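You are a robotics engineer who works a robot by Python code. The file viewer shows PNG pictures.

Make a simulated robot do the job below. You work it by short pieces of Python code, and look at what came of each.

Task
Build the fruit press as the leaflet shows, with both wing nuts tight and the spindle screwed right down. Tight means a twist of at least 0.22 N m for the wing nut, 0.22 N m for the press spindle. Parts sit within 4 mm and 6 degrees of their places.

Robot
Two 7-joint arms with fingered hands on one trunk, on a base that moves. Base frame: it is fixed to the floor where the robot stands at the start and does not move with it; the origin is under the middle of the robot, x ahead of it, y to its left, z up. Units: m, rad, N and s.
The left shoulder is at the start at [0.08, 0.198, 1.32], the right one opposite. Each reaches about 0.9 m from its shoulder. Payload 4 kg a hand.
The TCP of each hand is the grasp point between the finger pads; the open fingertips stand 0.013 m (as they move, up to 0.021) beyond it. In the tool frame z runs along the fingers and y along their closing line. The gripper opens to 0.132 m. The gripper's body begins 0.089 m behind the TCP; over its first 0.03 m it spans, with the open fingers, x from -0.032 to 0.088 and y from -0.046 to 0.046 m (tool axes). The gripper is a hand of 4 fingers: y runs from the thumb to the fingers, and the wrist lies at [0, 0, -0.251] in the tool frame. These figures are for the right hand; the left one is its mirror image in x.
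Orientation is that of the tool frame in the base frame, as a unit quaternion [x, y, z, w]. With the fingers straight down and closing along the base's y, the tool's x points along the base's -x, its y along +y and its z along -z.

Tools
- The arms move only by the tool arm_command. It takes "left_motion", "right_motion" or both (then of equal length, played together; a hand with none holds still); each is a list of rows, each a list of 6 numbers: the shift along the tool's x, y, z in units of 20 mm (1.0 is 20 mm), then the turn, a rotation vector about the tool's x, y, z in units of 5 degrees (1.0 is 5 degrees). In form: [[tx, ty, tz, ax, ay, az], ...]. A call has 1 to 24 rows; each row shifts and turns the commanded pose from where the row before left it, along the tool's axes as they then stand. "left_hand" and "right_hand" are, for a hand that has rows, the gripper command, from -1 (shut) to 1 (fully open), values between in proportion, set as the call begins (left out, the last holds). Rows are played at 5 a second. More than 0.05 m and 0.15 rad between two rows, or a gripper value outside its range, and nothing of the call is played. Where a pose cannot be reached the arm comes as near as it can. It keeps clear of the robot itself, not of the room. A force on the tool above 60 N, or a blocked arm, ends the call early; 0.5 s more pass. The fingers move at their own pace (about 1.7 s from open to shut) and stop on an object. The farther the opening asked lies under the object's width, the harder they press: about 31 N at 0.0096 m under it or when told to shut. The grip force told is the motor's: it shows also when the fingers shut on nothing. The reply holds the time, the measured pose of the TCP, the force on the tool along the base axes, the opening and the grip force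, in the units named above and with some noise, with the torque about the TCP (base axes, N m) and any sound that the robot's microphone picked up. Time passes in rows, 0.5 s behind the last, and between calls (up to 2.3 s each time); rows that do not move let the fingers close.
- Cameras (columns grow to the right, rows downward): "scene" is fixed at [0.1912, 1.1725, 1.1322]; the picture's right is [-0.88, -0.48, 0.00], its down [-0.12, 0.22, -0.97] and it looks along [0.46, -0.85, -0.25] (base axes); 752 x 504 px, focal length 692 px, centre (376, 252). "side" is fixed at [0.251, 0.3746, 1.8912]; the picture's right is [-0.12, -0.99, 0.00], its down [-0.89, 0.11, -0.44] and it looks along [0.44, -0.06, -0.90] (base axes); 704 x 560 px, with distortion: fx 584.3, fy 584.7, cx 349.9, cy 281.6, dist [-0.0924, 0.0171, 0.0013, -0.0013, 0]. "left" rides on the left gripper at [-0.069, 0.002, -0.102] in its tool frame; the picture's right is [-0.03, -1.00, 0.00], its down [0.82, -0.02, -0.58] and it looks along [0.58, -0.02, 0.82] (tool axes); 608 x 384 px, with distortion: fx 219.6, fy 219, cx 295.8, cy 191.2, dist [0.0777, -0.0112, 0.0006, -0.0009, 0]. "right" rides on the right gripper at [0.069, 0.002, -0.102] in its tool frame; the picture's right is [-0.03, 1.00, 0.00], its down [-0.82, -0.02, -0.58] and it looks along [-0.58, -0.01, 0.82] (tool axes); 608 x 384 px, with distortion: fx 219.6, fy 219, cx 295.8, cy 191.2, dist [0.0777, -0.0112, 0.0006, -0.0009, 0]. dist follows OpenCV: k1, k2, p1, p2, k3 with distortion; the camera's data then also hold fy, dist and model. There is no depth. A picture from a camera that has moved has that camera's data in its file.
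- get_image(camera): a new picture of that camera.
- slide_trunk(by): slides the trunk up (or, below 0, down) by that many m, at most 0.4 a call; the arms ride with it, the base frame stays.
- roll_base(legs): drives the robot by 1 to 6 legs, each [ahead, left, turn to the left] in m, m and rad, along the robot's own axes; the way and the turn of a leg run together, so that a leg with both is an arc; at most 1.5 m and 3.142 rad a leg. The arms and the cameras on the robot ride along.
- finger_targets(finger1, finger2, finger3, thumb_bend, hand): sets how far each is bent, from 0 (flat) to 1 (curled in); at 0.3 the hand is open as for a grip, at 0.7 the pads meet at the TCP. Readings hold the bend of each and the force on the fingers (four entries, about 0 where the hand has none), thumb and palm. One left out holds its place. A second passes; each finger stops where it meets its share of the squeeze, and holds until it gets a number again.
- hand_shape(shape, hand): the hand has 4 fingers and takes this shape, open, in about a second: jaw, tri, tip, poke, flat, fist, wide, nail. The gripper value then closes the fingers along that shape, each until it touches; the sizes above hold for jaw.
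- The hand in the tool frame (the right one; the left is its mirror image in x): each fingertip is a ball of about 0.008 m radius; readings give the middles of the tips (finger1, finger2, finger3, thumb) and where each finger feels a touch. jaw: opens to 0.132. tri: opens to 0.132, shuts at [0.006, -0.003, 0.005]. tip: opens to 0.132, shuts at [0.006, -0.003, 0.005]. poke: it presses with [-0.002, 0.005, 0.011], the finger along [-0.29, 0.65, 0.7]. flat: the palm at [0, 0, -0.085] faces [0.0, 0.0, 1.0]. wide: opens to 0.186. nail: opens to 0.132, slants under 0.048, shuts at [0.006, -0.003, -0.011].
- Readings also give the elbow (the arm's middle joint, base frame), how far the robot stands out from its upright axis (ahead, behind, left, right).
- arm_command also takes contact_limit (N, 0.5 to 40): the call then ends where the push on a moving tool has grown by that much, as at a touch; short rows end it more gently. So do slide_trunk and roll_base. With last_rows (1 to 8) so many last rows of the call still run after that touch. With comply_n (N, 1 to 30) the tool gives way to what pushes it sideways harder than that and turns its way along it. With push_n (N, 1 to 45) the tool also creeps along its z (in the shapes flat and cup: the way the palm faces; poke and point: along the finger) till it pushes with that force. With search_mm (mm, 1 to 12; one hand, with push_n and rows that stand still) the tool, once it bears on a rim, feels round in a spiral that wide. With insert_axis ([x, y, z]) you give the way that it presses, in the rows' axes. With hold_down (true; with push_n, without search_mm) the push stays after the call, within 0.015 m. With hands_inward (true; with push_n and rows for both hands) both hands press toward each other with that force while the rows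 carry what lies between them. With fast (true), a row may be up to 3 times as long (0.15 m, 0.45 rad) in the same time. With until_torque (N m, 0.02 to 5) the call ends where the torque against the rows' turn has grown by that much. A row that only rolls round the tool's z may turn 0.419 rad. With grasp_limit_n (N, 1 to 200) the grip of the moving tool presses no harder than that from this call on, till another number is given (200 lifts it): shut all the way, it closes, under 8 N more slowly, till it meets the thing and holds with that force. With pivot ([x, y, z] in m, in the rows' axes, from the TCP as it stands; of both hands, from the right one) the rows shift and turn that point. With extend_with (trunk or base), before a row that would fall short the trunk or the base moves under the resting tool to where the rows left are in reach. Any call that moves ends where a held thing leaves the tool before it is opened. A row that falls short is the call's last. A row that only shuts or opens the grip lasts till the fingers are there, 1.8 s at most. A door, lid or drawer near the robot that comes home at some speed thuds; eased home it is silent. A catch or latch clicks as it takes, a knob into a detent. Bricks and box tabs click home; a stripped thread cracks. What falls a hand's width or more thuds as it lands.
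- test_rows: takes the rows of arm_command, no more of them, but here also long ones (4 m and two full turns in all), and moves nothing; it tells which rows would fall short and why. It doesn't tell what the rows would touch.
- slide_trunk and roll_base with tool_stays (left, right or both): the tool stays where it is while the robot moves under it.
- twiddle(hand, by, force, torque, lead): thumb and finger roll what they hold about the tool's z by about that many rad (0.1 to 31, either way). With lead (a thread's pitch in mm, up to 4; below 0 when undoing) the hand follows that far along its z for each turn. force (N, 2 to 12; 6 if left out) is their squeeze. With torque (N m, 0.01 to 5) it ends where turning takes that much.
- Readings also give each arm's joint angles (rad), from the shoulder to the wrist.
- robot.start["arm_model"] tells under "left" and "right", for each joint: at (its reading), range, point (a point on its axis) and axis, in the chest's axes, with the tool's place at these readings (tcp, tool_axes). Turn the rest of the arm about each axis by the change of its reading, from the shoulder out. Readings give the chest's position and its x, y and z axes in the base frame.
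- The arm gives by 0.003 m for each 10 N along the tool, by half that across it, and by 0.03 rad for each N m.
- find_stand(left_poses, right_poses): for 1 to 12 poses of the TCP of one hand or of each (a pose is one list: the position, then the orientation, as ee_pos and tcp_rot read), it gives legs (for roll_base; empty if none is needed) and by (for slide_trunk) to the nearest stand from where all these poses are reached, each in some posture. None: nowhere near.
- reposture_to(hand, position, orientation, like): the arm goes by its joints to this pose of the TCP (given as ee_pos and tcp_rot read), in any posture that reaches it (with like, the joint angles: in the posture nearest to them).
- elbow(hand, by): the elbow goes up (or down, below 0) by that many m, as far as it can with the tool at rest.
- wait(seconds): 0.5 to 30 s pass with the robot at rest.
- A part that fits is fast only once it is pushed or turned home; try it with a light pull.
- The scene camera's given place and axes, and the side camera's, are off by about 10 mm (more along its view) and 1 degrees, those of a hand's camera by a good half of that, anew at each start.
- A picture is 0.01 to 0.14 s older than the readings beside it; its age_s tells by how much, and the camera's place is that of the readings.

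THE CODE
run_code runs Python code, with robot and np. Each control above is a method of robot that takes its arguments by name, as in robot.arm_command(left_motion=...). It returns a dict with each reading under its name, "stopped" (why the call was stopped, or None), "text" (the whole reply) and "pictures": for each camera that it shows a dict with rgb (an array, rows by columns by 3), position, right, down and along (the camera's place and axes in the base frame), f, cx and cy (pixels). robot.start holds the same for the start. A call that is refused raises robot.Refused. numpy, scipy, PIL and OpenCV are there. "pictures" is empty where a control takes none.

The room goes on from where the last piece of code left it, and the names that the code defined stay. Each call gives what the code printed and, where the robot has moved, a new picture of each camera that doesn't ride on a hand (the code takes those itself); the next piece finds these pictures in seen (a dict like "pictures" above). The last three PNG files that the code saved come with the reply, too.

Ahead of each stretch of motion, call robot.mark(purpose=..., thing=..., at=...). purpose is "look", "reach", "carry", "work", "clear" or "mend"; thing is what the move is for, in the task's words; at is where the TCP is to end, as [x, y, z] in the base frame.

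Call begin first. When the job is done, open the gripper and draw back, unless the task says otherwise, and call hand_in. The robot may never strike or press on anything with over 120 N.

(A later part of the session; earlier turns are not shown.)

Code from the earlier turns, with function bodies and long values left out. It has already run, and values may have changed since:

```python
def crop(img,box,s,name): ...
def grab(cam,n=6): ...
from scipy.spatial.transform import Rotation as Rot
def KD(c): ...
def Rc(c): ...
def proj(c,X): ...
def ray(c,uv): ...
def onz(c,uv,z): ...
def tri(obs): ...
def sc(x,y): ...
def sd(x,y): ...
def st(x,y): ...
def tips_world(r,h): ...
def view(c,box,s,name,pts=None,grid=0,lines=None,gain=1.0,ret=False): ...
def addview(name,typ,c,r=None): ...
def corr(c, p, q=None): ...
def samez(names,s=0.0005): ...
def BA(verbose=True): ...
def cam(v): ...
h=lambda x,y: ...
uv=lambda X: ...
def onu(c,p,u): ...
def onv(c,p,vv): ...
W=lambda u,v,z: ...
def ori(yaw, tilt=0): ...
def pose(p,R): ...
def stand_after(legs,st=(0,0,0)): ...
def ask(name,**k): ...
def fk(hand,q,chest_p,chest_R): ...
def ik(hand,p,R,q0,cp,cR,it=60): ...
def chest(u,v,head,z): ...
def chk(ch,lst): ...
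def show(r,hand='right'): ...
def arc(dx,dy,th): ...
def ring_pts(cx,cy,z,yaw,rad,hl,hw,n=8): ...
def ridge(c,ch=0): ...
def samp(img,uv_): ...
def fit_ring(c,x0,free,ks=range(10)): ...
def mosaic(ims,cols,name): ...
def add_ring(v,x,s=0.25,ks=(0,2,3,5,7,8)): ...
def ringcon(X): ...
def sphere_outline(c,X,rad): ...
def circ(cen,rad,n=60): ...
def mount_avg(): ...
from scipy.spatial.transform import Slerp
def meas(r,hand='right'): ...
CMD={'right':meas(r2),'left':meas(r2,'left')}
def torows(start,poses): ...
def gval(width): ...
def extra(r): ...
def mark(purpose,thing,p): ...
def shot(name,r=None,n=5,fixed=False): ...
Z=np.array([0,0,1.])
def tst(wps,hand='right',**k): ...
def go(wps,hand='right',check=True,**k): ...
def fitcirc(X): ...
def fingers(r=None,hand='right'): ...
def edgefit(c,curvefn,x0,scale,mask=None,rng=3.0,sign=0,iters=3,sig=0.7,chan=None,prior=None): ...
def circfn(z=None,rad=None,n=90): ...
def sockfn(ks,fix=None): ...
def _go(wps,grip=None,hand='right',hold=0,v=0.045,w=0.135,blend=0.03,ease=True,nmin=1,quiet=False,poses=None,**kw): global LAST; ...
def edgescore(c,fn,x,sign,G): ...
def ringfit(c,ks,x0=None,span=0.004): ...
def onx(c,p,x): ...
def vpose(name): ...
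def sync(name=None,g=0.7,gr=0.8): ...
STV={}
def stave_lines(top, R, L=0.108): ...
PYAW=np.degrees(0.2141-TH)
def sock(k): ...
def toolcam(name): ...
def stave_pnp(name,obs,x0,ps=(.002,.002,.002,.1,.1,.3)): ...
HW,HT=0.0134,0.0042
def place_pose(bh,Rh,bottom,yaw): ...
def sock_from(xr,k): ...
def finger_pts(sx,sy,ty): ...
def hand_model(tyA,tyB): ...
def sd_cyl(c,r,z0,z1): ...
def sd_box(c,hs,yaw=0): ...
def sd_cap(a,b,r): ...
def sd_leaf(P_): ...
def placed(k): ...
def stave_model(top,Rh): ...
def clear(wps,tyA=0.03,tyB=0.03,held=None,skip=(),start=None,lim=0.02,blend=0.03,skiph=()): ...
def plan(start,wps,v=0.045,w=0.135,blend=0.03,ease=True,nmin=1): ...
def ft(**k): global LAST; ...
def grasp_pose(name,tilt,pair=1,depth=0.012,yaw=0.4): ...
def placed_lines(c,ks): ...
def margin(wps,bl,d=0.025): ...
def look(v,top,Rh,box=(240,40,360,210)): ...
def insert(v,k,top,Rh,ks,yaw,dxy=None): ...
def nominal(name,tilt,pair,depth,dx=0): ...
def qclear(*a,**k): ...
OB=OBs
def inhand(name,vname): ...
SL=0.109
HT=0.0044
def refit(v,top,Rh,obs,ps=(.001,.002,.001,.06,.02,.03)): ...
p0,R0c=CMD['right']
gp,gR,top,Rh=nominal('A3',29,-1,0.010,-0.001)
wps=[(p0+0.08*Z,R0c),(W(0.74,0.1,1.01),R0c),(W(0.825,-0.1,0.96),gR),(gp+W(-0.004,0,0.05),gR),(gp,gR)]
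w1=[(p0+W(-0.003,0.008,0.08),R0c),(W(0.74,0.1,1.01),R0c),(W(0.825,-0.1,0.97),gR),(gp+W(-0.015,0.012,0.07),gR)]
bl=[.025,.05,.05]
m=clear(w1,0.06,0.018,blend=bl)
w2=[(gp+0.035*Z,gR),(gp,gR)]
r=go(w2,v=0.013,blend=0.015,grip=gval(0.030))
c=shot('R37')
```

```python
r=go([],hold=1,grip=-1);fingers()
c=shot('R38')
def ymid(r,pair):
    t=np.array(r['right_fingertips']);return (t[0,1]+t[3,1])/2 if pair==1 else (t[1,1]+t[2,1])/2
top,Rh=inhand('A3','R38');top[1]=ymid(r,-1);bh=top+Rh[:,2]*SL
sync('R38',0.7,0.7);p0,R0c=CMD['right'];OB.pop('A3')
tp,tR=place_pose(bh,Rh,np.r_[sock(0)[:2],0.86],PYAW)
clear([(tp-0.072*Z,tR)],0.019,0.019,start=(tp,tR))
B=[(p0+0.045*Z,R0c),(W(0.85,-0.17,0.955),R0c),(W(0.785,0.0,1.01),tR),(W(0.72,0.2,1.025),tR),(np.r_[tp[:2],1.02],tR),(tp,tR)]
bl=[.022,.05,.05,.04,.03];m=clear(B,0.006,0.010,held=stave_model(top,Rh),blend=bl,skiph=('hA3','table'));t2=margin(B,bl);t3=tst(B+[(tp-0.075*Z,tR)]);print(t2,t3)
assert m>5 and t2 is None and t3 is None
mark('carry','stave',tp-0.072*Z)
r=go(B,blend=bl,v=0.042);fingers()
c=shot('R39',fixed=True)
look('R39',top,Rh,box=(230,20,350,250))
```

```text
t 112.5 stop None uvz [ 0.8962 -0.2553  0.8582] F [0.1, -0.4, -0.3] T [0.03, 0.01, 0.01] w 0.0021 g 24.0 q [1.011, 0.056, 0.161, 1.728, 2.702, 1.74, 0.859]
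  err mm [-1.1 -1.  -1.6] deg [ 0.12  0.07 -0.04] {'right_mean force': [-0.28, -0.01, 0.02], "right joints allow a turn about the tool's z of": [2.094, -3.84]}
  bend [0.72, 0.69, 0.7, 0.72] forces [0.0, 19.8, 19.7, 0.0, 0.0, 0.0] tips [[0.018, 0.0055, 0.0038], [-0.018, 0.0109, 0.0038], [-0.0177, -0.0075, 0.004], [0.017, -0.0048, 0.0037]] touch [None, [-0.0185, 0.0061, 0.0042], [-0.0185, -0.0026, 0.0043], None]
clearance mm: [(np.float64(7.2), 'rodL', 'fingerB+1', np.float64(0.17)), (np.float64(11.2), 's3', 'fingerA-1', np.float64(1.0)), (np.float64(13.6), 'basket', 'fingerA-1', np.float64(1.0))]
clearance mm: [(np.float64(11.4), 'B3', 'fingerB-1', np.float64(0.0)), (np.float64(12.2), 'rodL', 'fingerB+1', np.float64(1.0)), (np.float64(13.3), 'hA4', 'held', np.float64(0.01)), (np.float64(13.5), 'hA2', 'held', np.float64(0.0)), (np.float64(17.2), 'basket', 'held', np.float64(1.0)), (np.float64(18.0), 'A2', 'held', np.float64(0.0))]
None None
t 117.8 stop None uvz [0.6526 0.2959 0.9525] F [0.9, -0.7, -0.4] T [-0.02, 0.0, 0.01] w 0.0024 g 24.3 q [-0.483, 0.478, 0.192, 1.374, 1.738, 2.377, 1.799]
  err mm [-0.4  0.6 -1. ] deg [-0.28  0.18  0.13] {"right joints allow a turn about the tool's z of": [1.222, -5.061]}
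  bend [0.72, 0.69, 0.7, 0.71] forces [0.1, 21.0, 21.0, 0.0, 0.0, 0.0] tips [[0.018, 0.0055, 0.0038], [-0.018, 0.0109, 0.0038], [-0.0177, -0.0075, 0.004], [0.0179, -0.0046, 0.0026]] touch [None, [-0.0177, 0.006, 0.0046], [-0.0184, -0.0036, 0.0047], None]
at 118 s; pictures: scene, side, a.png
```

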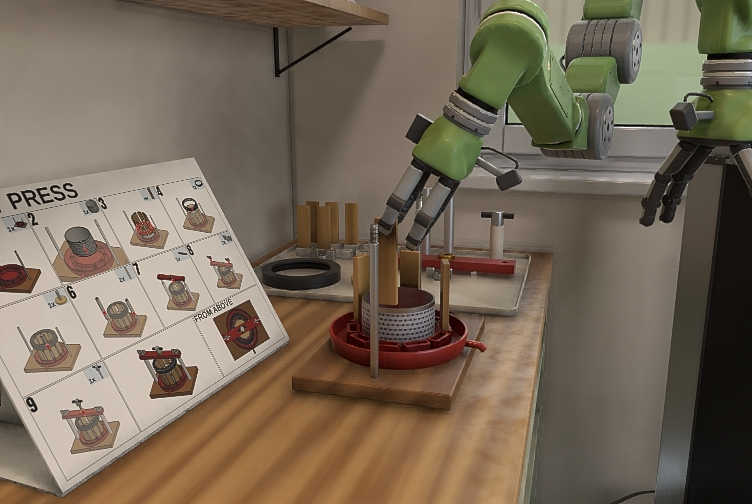

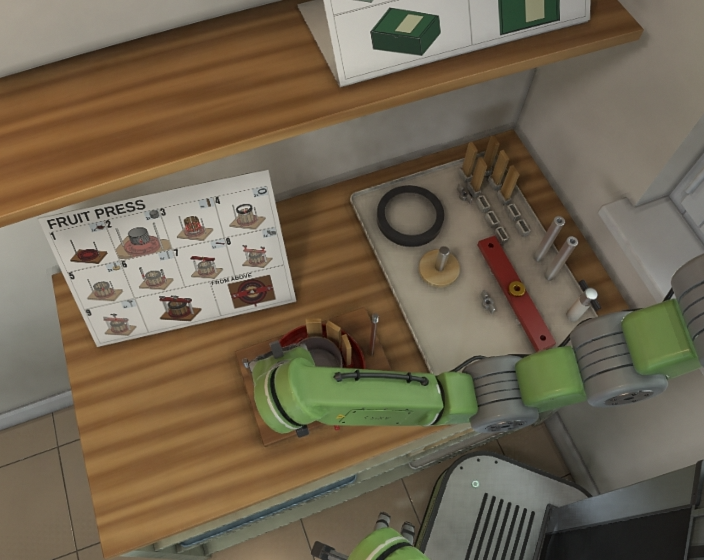

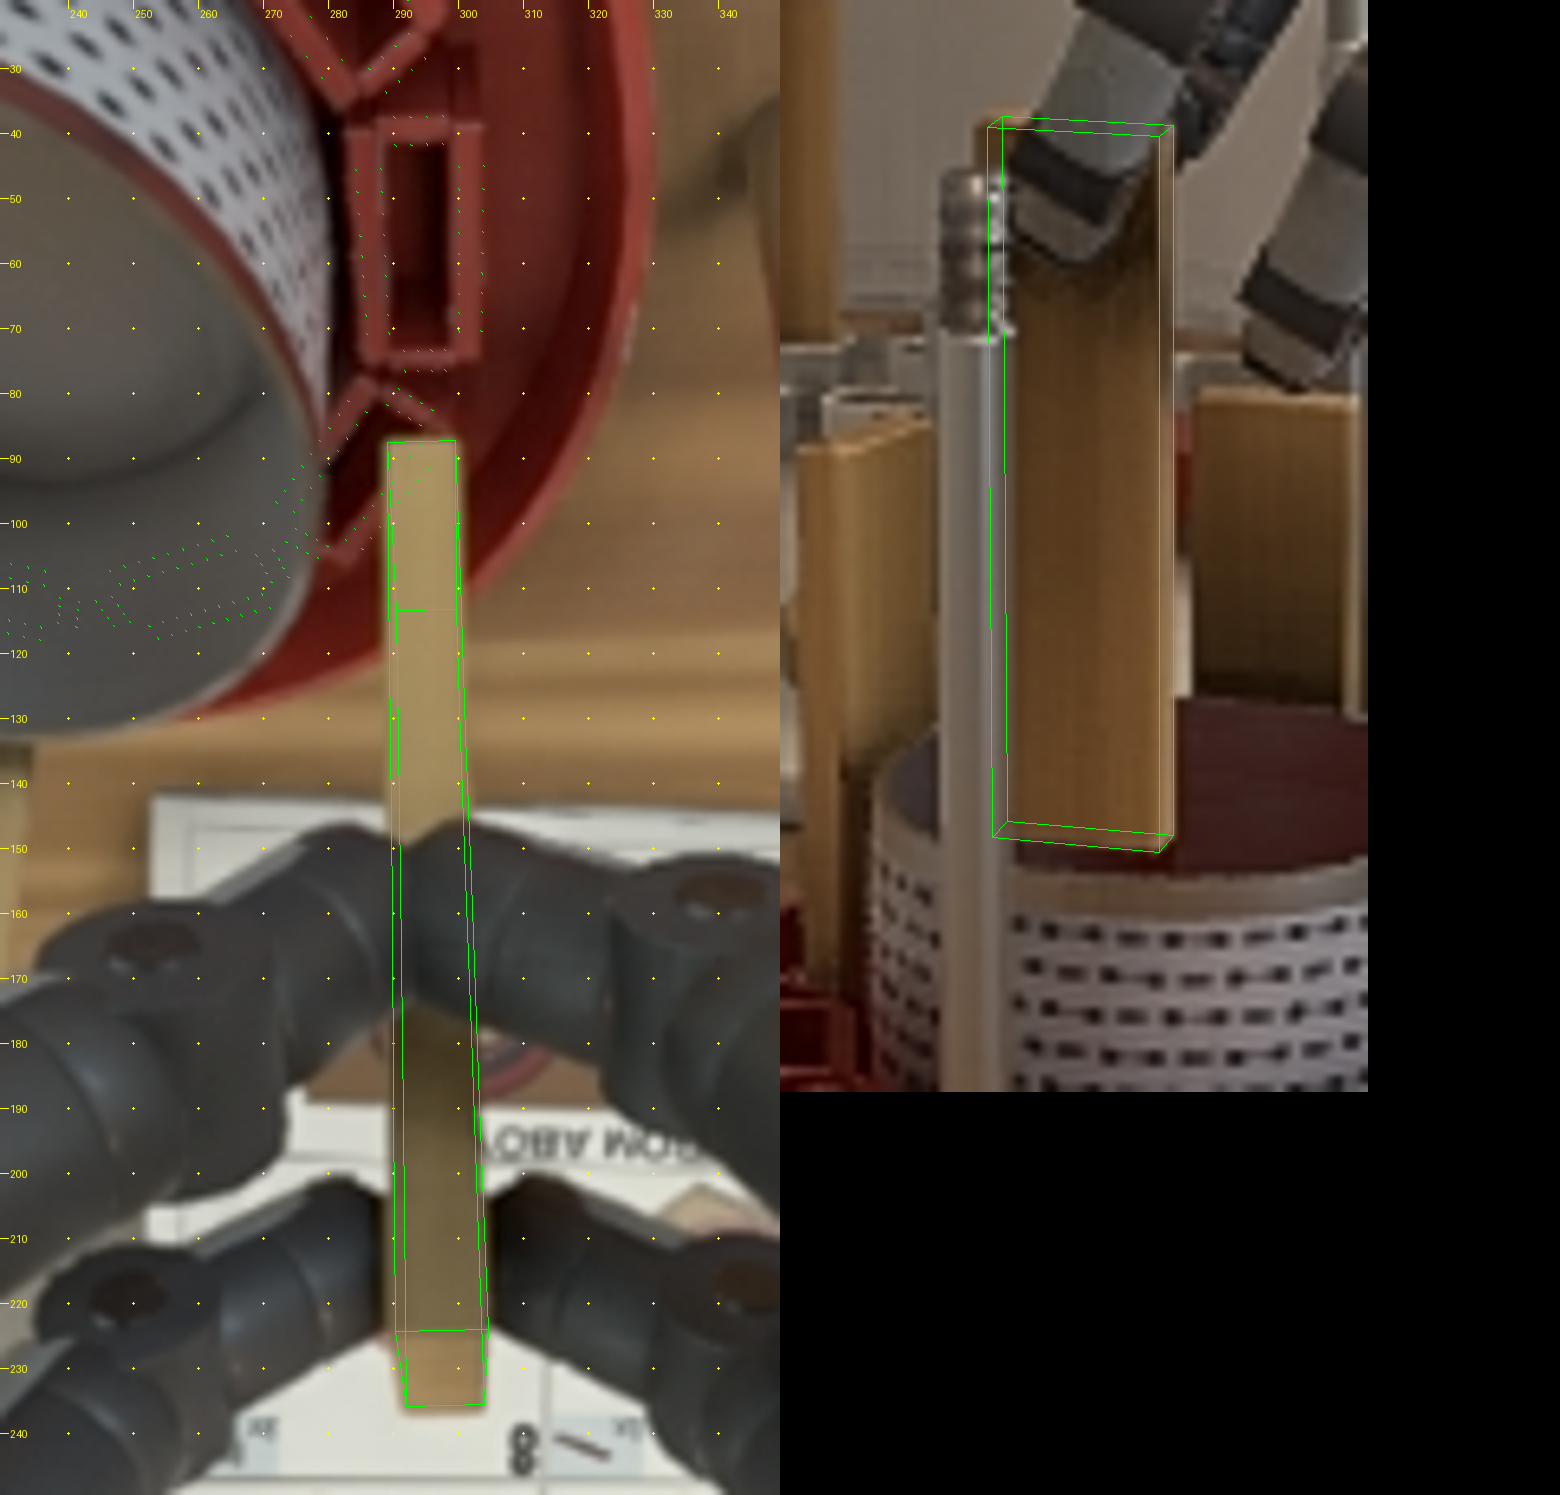

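```python
obs=[((HW,-HT,0),(288.5,225)),((HW,HT,0),(304.5,224.7)),((-HW,-HT,0),(291,237)),((-HW,HT,0),(304,236.8)),((HW,-HT,SL),(288.6,86.7)),((HW,HT,SL),(300,86.4))]
top,Rh=refit('R39',top,Rh,obs)
z=insert('R39',0,top,Rh,(0,1),PYAW)
c=shot('R40',fixed=True);look('R40',top,Rh,box=(230,40,350,250))
```

```text
in hand [-0.025   0.0012 -0.0046] [-0.2137 29.2748 -0.3926] was [-0.0251  0.0017 -0.0038] [ 0.1699 29.0543 -0.1421] res 0.8
ring [0.6717 0.2342 0.8078] 0.2209 0.39 85
offset [  0.1895  -0.1565 -52.2317]
t 121.7 stop stopped in row 16 (right hand): the force on the tool changed by as much as was asked; the commanded pose now lies on the row's line, as far along as the tool got uvz [0.6529 0.2978 0.8812] F [0.3, 0.4, 0.8] T [0.02, 0.01, -0.03] w 0.0026 g 24.1 q [-0.489, 0.485, 0.061, 1.304, 1.923, 2.101, 2.082]
  err mm [ 0.5  2.3 -0. ] deg [-0.03 -0.07 -0.  ] {"right joints allow a turn about the tool's z of": [0.873, -5.236]}
  bend [0.72, 0.69, 0.71, 0.71] forces [0.1, 22.3, 22.6, 0.1, 0.0, 0.0] tips [[0.018, 0.0055, 0.0038], [-0.018, 0.0109, 0.0038], [-0.0187, -0.0066, 0.0037], [0.0179, -0.0046, 0.0026]] touch [None, [-0.0178, 0.0055, 0.0043], [-0.0181, -0.0031, 0.004], None]
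foot z 0.7885
at 122 s; pictures: scene, side, a.png
```

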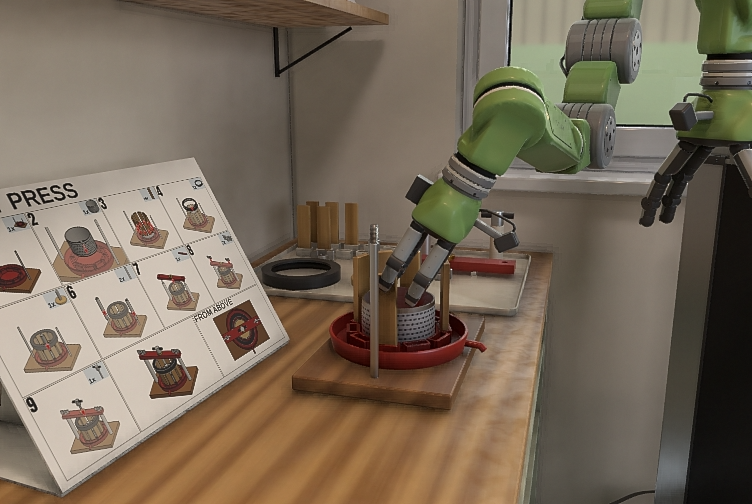

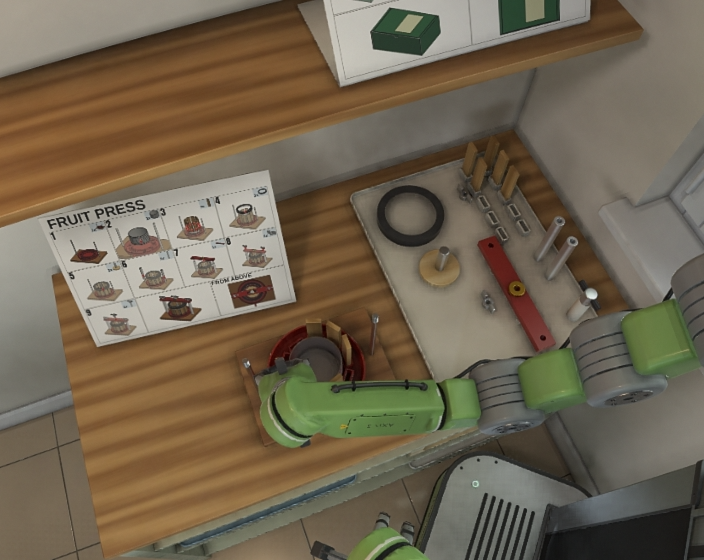

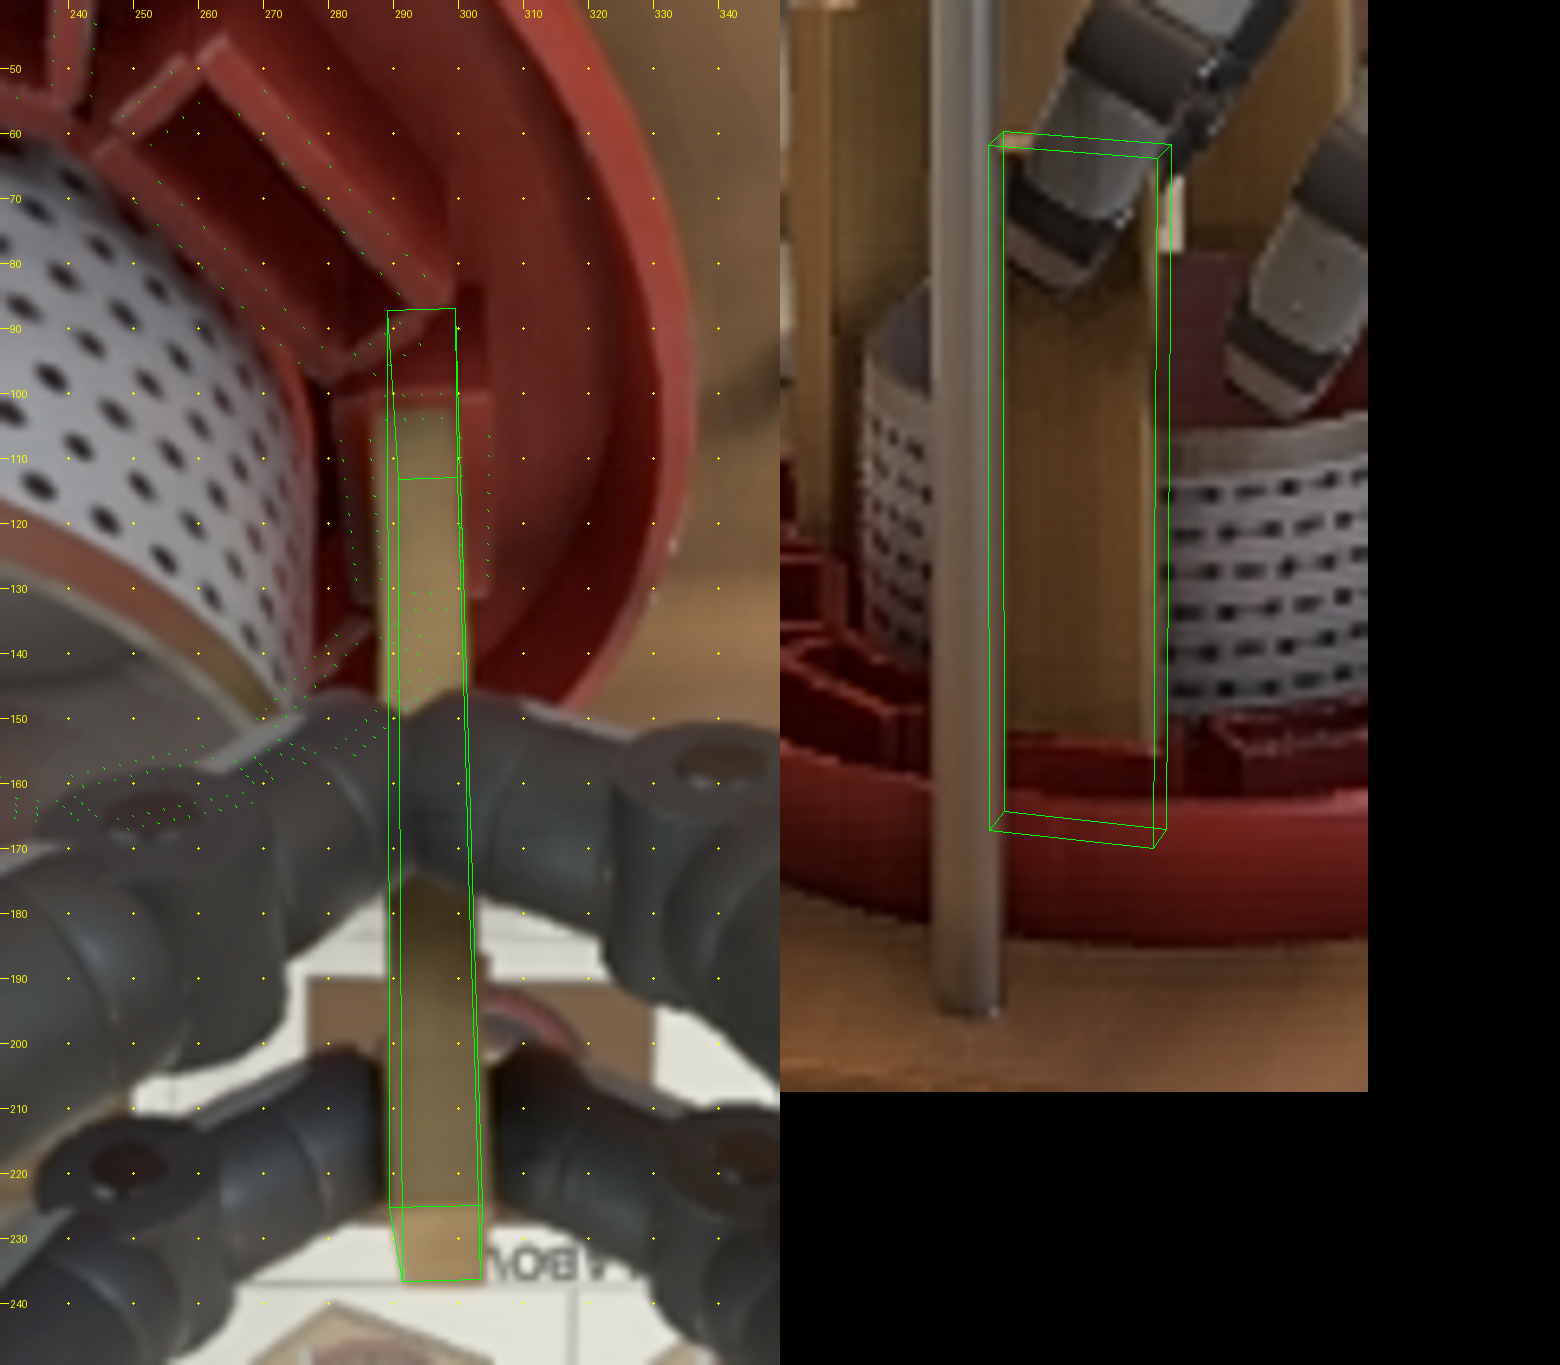

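```python
placed(0)
YAW={1:36,2:72,4:-36,9:144,8:108}
OBs=dict(OB)
for k in range(10): placed(k)
for k,yaw in YAW.items():
    for tilt in (8,15):
        gp,gR,t_,Rh_=nominal('B3',tilt,-1,0.010,0);tp,tR=place_pose(t_+Rh_[:,2]*SL,Rh_,np.r_[sock(k)[:2],0.788],PYAW+yaw)
        print(k,tilt,[float(qclear([(tp,tR)],ty,ty2,start=(tp+0.1*Z,tR),skip=('s%d'%k,))) for ty,ty2 in ((0.04,0.01),(0.05,0.01),(0.048,0.048))])
OB=OBs
def release(width,rise=0.04):
    p0,R0c=CMD['right'];mark('clear','stave',p0+rise*Z)
    poses=[(p0,R0c)]*3+plan(CMD['right'],[(p0+rise*Z,R0c)],v=0.03)
    r=_go(None,poses=poses,grip=gval(width));return r
def fetch_path(name,tilt,via=None):
    p0,R0c=CMD['right'];gp,gR,top,Rh=nominal(name,tilt,-1,0.010,0);sl=Slerp([0,1],Rot.from_matrix([R0c,gR]));mid=lambda t:sl([t]).as_matrix()[0]
    q=uv(p0);g=uv(gp)
    wps=[(np.r_[p0[:2],1.0],mid(0.05)),(W(0.755,0.10,1.005),mid(0.4)),(W(0.83,-0.12,0.945),mid(0.8)),(W(g[0]-0.03,g[1]+0.025,0.915),gR),(gp+0.035*Z,gR),(gp,gR)]
    return wps,[.035,.05,.05,.04,.017],gp,gR
sync('R40',0.5,0.7)
r=release(0.024);fingers()
wps,bl,gp,gR=fetch_path('B3',10);m=clear(wps,0.023,0.023,blend=bl);print(tst(wps,blend=bl),margin(wps,bl))
```

```text
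1 8 [7.8, 9.9, 9.5]
1 15 [5.5, 7.3, 7.0]
2 8 [7.8, 9.9, 9.5]
2 15 [5.5, 7.3, 7.0]
4 8 [7.8, 9.9, 9.5]
4 15 [5.5, 7.3, 7.0]
9 8 [7.8, 9.9, 9.5]
9 15 [5.5, 7.3, 7.0]
8 8 [7.8, 9.9, 9.5]
8 15 [5.5, 7.3, 7.0]
t 124.1 stop None uvz [0.6524 0.2953 0.9219] F [-0.2, 0.0, -0.4] T [0.0, 0.01, -0.05] w 0.024 g 0.2 q [-0.489, 0.475, 0.136, 1.349, 1.824, 2.251, 1.936]
  err mm [ 0.2 -0.9  0.2] deg [0.05 0.09 0.14] {"right joints allow a turn about the tool's z of": [1.047, -5.236]}
  bend [0.63, 0.63, 0.63, 0.63] forces [0.1, 0.1, 0.1, 0.0, 0.1, 0.0] tips [[0.0177, 0.0202, 0.0034], [-0.0178, 0.0195, 0.0054], [-0.0182, -0.0206, 0.0055], [0.0184, -0.0201, 0.0049]] touch None
clearance mm: [(np.float64(5.5), 'rodL', 'fingerB+1', np.float64(0.03)), (np.float64(9.8), 'B3', 'fingerB-1', np.float64(0.99))]
None None
at 124 s; pictures: scene, side
```

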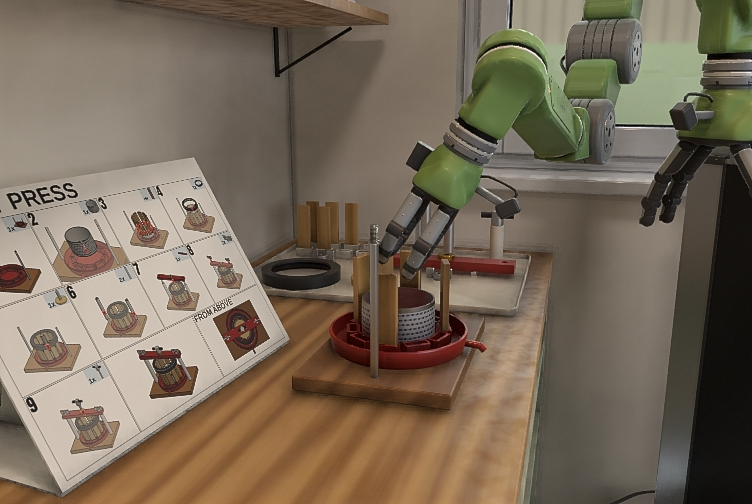

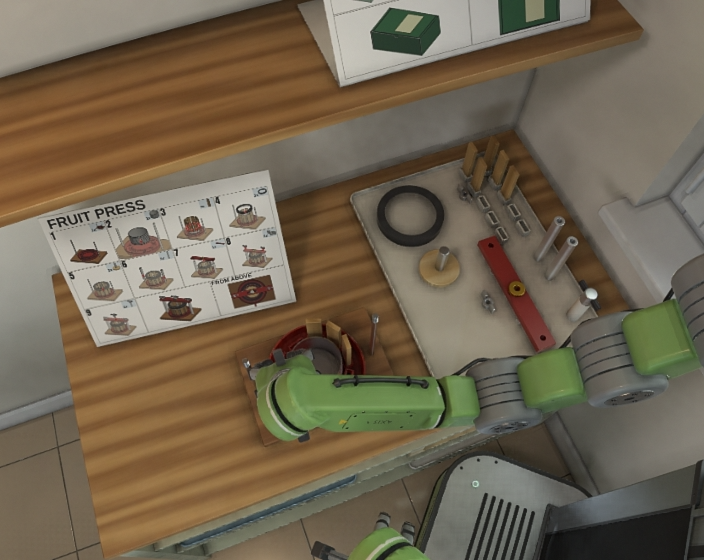

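```python
print(list(OB.keys()))
print(STV)
print([ (np.round(uv(w[0]),3)) for w in wps], bl)
```

```text
['rodL', 'rodR', 'sleeve1', 'sleeve2', 'spindle', 'stem', 'plate', 'hoop', 'beam', 'nut2', 'nut1', 'basket', 'pan', 'table', 'shelf', 'bracket', 'wallR', 'wallB', 'sill', 'leaflet', 'hB5', 'hA4', 'hB4', 'hA3', 'B3', 'hB3', 'A2', 'hA2', 'B2', 'hB2', 'A1', 'hA1', 'B1', 'hB1', 's6', 's7', 's3', 's5', 's0']
{'A5': array([ 0.8623, -0.0632,  0.875 ]), 'B5': array([ 0.8748, -0.1169,  0.875 ]), 'A4': array([ 0.906 , -0.0528,  0.875 ]), 'B4': array([ 0.9185, -0.1066,  0.875 ]), 'A3': array([ 0.9497, -0.0425,  0.875 ]), 'B3': array([ 0.9622, -0.0962,  0.875 ]), 'A2': array([ 0.9934, -0.0321,  0.875 ]), 'B2': array([ 1.0059, -0.0859,  0.875 ]), 'A1': array([ 1.037 , -0.0218,  0.875 ]), 'B1': array([ 1.0496, -0.0755,  0.875 ])}
[array([0.652, 0.296, 1.   ]), array([0.755, 0.1  , 1.005]), array([ 0.83 , -0.12 ,  0.945]), array([ 0.868, -0.285,  0.915]), array([ 0.898, -0.31 ,  0.901]), array([ 0.898, -0.31 ,  0.866])] [0.035, 0.05, 0.05, 0.04, 0.017]
at 124 s; pictures: none, as the robot has not moved
```

```python
mark('reach','stave',gp); r=go(wps,blend=bl,grip=gval(0.030)); fingers()
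shot('R41')
c=cam('R41')
view(c,(200,20,420,220),4,'a.png',lines=[proj(c,l) for l in stave_lines(STV['B3'],ori(0.4),SL)],gain=1.3)
print(uv(meas(r)[0]-gp)*1000)
```

```text
t 129.3 stop None uvz [ 0.8971 -0.3108  0.8623] F [-0.1, 0.4, -0.3] T [0.01, -0.03, 0.01] w 0.0295 g 0.0 q [1.1, 0.298, 0.257, 1.361, 2.436, 2.175, 0.543]
  err mm [-0.7 -1.3 -3.5] deg [ 0.21 -0.08 -0.06] {"right joints allow a turn about the tool's z of": [2.443, -3.665]}
  bend [0.61, 0.61, 0.61, 0.61] forces [0.1, 0.0, 0.1, 0.0, 0.0, 0.0] tips [[0.0177, 0.0231, 0.005], [-0.0185, 0.0234, 0.0055], [-0.0175, -0.023, 0.0048], [0.0178, -0.0224, 0.0052]] touch None
[-0.7148 -1.2865 -3.5136]
at 129 s; pictures: scene, side, a.png
```

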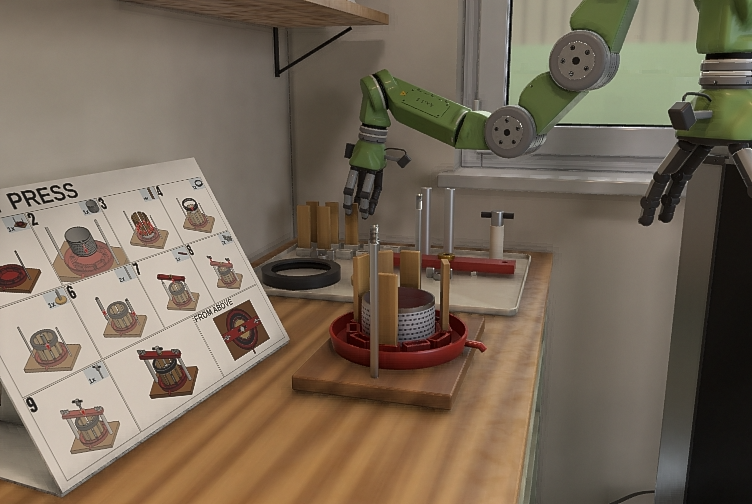

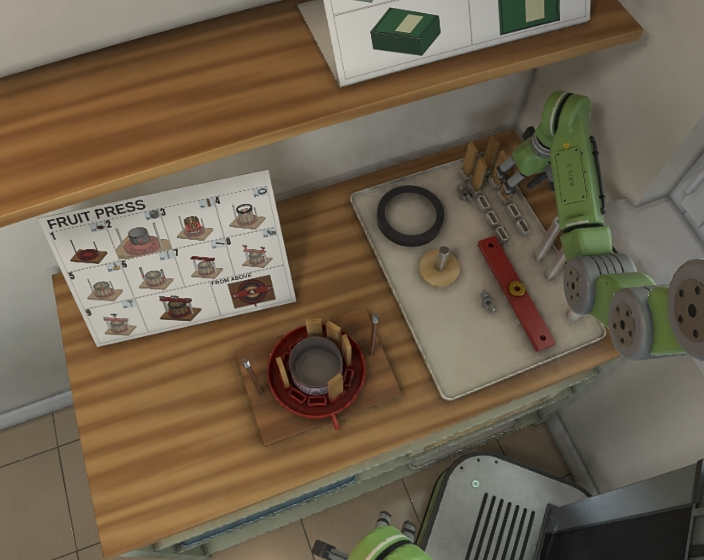

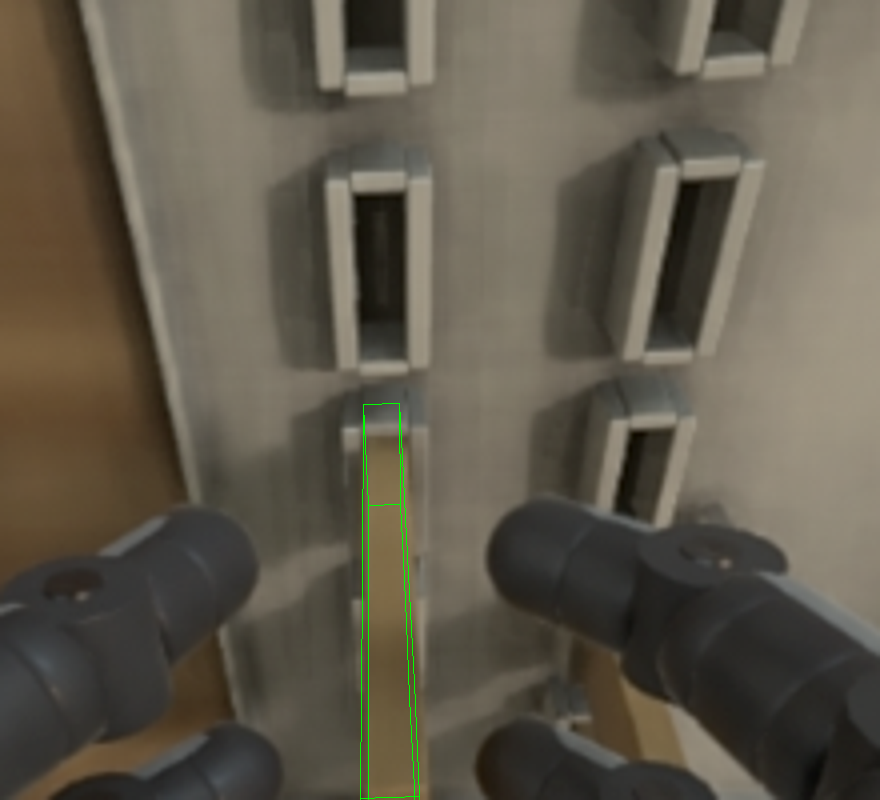

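```python
r=go([],hold=1,grip=-1); fingers()
r=ft(finger1=0.40,thumb_bend=0.40)
shot('R42')
top,Rh=inhand('B3','R42'); top[1]=ymid(r,-1); print(top, np.degrees(Rot.from_matrix(Rh).as_rotvec()))
c=cam('R42');p,R=vpose('R42')
view(c,(200,100,420,300),4,'a.png',lines=[proj(c,l) for l in stave_lines(p+R@top,R@Rh,SL)],gain=1.3)
```

```text
t 131.0 stop None uvz [ 0.8975 -0.3111  0.8622] F [-0.4, 0.5, -0.7] T [0.02, 0.03, 0.02] w 0.0009 g 23.6 q [1.1, 0.298, 0.257, 1.36, 2.436, 2.173, 0.543]
  err mm [-0.3 -1.6 -3.6] deg [ 0.21 -0.08 -0.06] {'right_mean force': [0.0, -0.04, 0.15], "right joints allow a turn about the tool's z of": [2.443, -3.665]}
  bend [0.71, 0.69, 0.69, 0.72] forces [0.1, 17.2, 17.2, 0.0, 0.0, 0.0] tips [[0.0185, 0.0057, 0.0039], [-0.0187, 0.0085, 0.0049], [-0.0175, -0.0093, 0.0044], [0.0176, -0.0044, 0.0039]] touch [None, [-0.0187, 0.0057, 0.0053], [-0.0179, -0.0044, 0.0054], None]
t 132.3 stop None uvz [ 0.8974 -0.311   0.8624] F [0.6, 0.2, -0.3] T [-0.01, -0.02, 0.01] w 0.0782 g 10.4 q [1.1, 0.298, 0.257, 1.36, 2.436, 2.173, 0.543]
  bend [0.52, 0.69, 0.69, 0.43] forces [0.0, 10.9, 10.9, 0.0, 0.0, 0.1] tips [[0.0178, 0.0365, 0.0097], [-0.0186, 0.0099, 0.0051], [-0.0179, -0.0102, 0.005], [0.0174, -0.057, 0.0061]] touch [None, [-0.0182, 0.0046, 0.0051], [-0.0179, -0.0044, 0.0048], None]
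[-0.0206 -0.0001 -0.0096] [ 0.2809 10.0995 -0.0191]
at 132 s; pictures: scene, side, a.png
```

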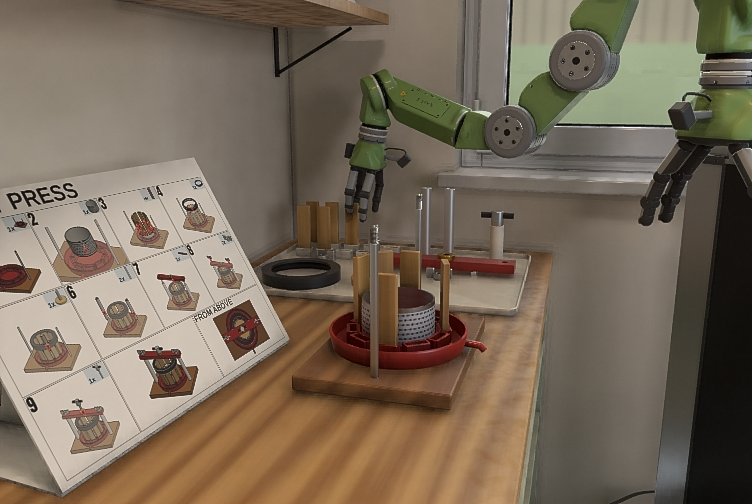

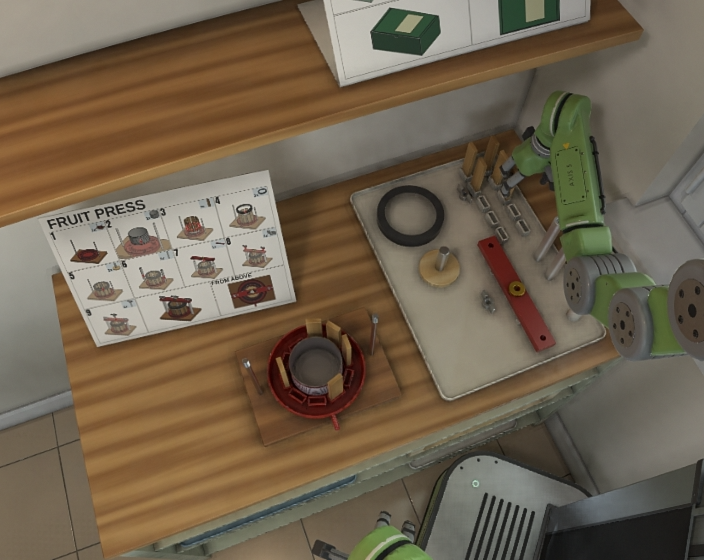

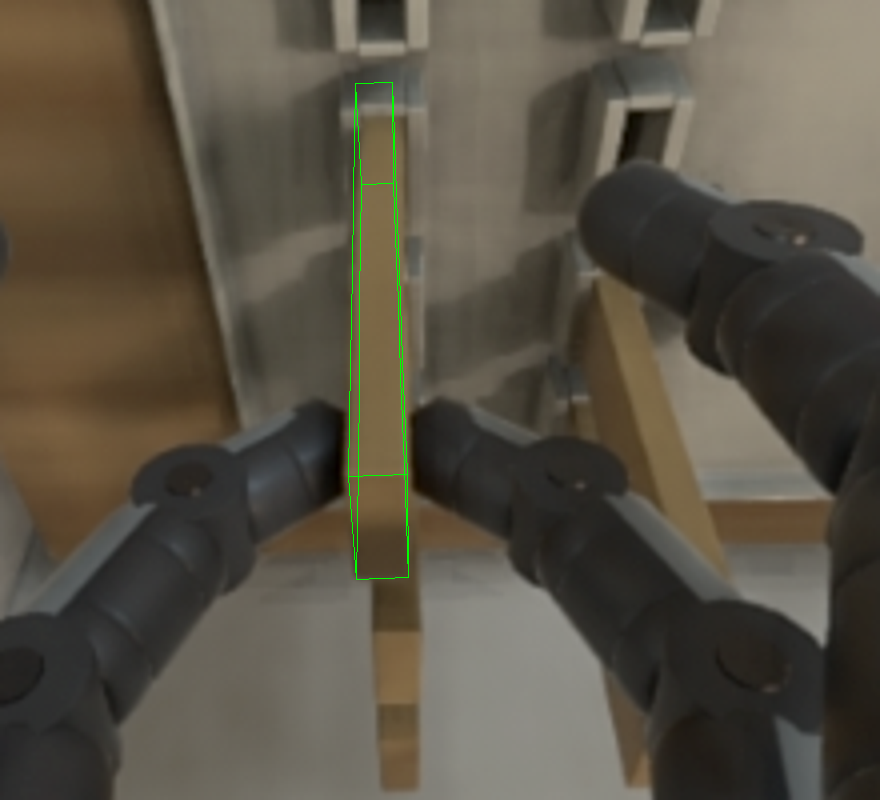

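```python
YAW={1:36,2:72,4:-36,9:144,8:108}
sync('R42',.7,.7); OB.pop('B3',None)
def carry_path(top,Rh,k,zf=0.86,lift=0.045,back=None):
    p0,R0c=CMD['right'];q=uv(p0)
    tp,tR=place_pose(top+Rh[:,2]*SL,Rh,np.r_[sock(k)[:2],zf],PYAW+YAW[k])
    yaw1=PYAW+YAW[k]
    Rm=lambda t: ori(0.4+(yaw1-0.4)*t)@Rh.T
    dR=R0c@Rm(0).T
    def mid(t): return Rot.from_rotvec((1-t)*Rot.from_matrix(dR).as_rotvec()).as_matrix()@Rm(t)
    back=back or (min(q[0]-0.05,0.85),q[1]+0.012,q[2]+0.055)
    B=[(p0+lift*Z,R0c),(W(*back),R0c),(W(0.82,-0.17,0.955),mid(0.15)),(W(0.775,0,1.01),mid(0.5)),(W(0.725,0.17,1.03),mid(0.9)),(np.r_[tp[:2],1.03],tR),(tp,tR)]
    return B,[.012,.03,.05,.05,.04,.02]
B,bl=carry_path(top,Rh,1)
print([uv(b[0]).round(3) for b in B])
clear(B,0.057,0.01,held=stave_model(top,Rh),blend=bl,skiph=('hB3','table'))
clear(B,0.0365,0.01,held=stave_model(top,Rh),blend=bl,skiph=('hB3','table'))
print(tst(B,blend=bl),margin(B,bl))
for k in YAW:
    tp,tR=place_pose(top+Rh[:,2]*SL,Rh,np.r_[sock(k)[:2],0.788],PYAW+YAW[k])
    print(k);clear([(tp,tR)],0.0365,0.01,start=(tp+0.13*Z,tR));clear([(tp,tR)],0.057,0.01,start=(tp+0.13*Z,tR))
```

```text
[array([ 0.898, -0.311,  0.908]), array([ 0.848, -0.299,  0.918]), array([ 0.82 , -0.17 ,  0.955]), array([0.775, 0.   , 1.01 ]), array([0.725, 0.17 , 1.03 ]), array([0.621, 0.275, 1.03 ]), array([0.621, 0.275, 0.956])]
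clearance mm: [(np.float64(11.4), 's0', 'held', np.float64(0.96)), (np.float64(12.9), 'hB4', 'held', np.float64(0.0)), (np.float64(13.9), 'hB2', 'held', np.float64(0.0)), (np.float64(17.2), 'basket', 'held', np.float64(1.0)), (np.float64(18.3), 'B2', 'held', np.float64(0.0))]
clearance mm: [(np.float64(11.4), 's0', 'held', np.float64(0.96)), (np.float64(12.9), 'hB4', 'held', np.float64(0.0)), (np.float64(13.9), 'hB2', 'held', np.float64(0.0)), (np.float64(17.2), 'basket', 'held', np.float64(1.0)), (np.float64(18.3), 'B2', 'held', np.float64(0.0))]
None None
1
clearance mm: [(np.float64(5.9), 's3', 'fingerA-1', np.float64(1.0)), (np.float64(15.2), 's0', 'fingerB-1', np.float64(0.88))]
clearance mm: [(np.float64(9.6), 's3', 'fingerA-1', np.float64(1.0)), (np.float64(15.2), 's0', 'fingerB-1', np.float64(0.88))]
2
clearance mm: [(np.float64(8.2), 's3', 'fingerA-1', np.float64(0.85)), (np.float64(18.1), 's5', 'fingerA-1', np.float64(1.0))]
clearance mm: [(np.float64(12.1), 's5', 'fingerA-1', np.float64(1.0)), (np.float64(15.1), 's3', 'fingerB-1', np.float64(0.91))]
4
clearance mm: [(np.float64(8.6), 's3', 'fingerA+1', np.float64(0.85)), (np.float64(15.3), 's5', 'fingerB+1', np.float64(0.91))]
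clearance mm: [(np.float64(15.2), 's3', 'fingerB+1', np.float64(0.94)), (np.float64(15.3), 's5', 'fingerB+1', np.float64(0.91))]
9
clearance mm: [(np.float64(6.1), 's7', 'fingerA+1', np.float64(1.0)), (np.float64(15.3), 's0', 'fingerB+1', np.float64(0.91)), (np.float64(18.1), 's6', 'fingerA+1', np.float64(1.0))]
clearance mm: [(np.float64(9.7), 's7', 'fingerA+1', np.float64(1.0)), (np.float64(12.0), 's6', 'fingerA+1', np.float64(1.0)), (np.float64(15.3), 's0', 'fingerB+1', np.float64(0.91))]
8
clearance mm: [(np.float64(6.1), 's6', 'fingerA+1', np.float64(1.0)), (np.float64(8.6), 's7', 'fingerA+1', np.float64(0.85)), (np.float64(18.1), 's5', 'fingerA+1', np.float64(1.0))]
clearance mm: [(np.float64(9.7), 's6', 'fingerA+1', np.float64(1.0)), (np.float64(12.0), 's5', 'fingerA+1', np.float64(1.0)), (np.float64(15.2), 's7', 'fingerB+1', np.float64(0.94))]
at 132 s; pictures: scene, side
```

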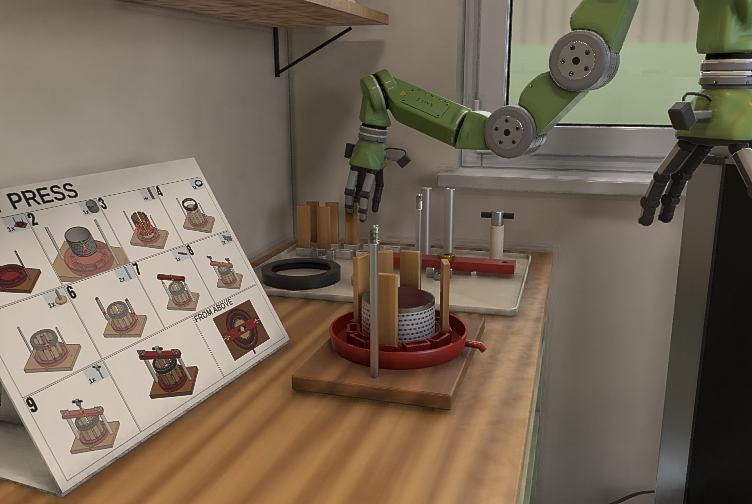

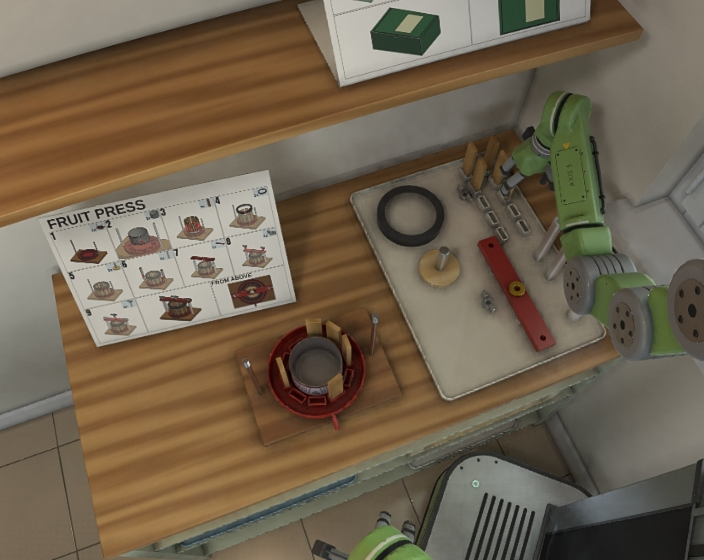

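```python
mark('carry','stave',B[-1][0]); r=go(B,blend=bl); fingers()
shot('R43',fixed=True); look('R43',top,Rh)
```

```text
t 137.8 stop None uvz [0.6214 0.2731 0.9563] F [0.4, 0.6, 0.8] T [-0.01, 0.01, 0.02] w 0.0794 g 10.5 q [-0.346, 0.265, 0.541, 1.328, 1.976, 2.606, 1.011]
  err mm [ 0.3 -1.5  0.3] deg [-0.02 -0.08  0.09] {"right joints allow a turn about the tool's z of": [2.094, -4.363]}
  bend [0.52, 0.69, 0.69, 0.43] forces [0.0, 10.7, 10.7, 0.0, 0.1, 0.0] tips [[0.0176, 0.0376, 0.0093], [-0.0186, 0.0099, 0.0051], [-0.0179, -0.0102, 0.005], [0.0189, -0.058, 0.0058]] touch [None, [-0.0179, 0.0048, 0.0047], [-0.0181, -0.0041, 0.0056], None]
at 138 s; pictures: scene, side, a.png
```

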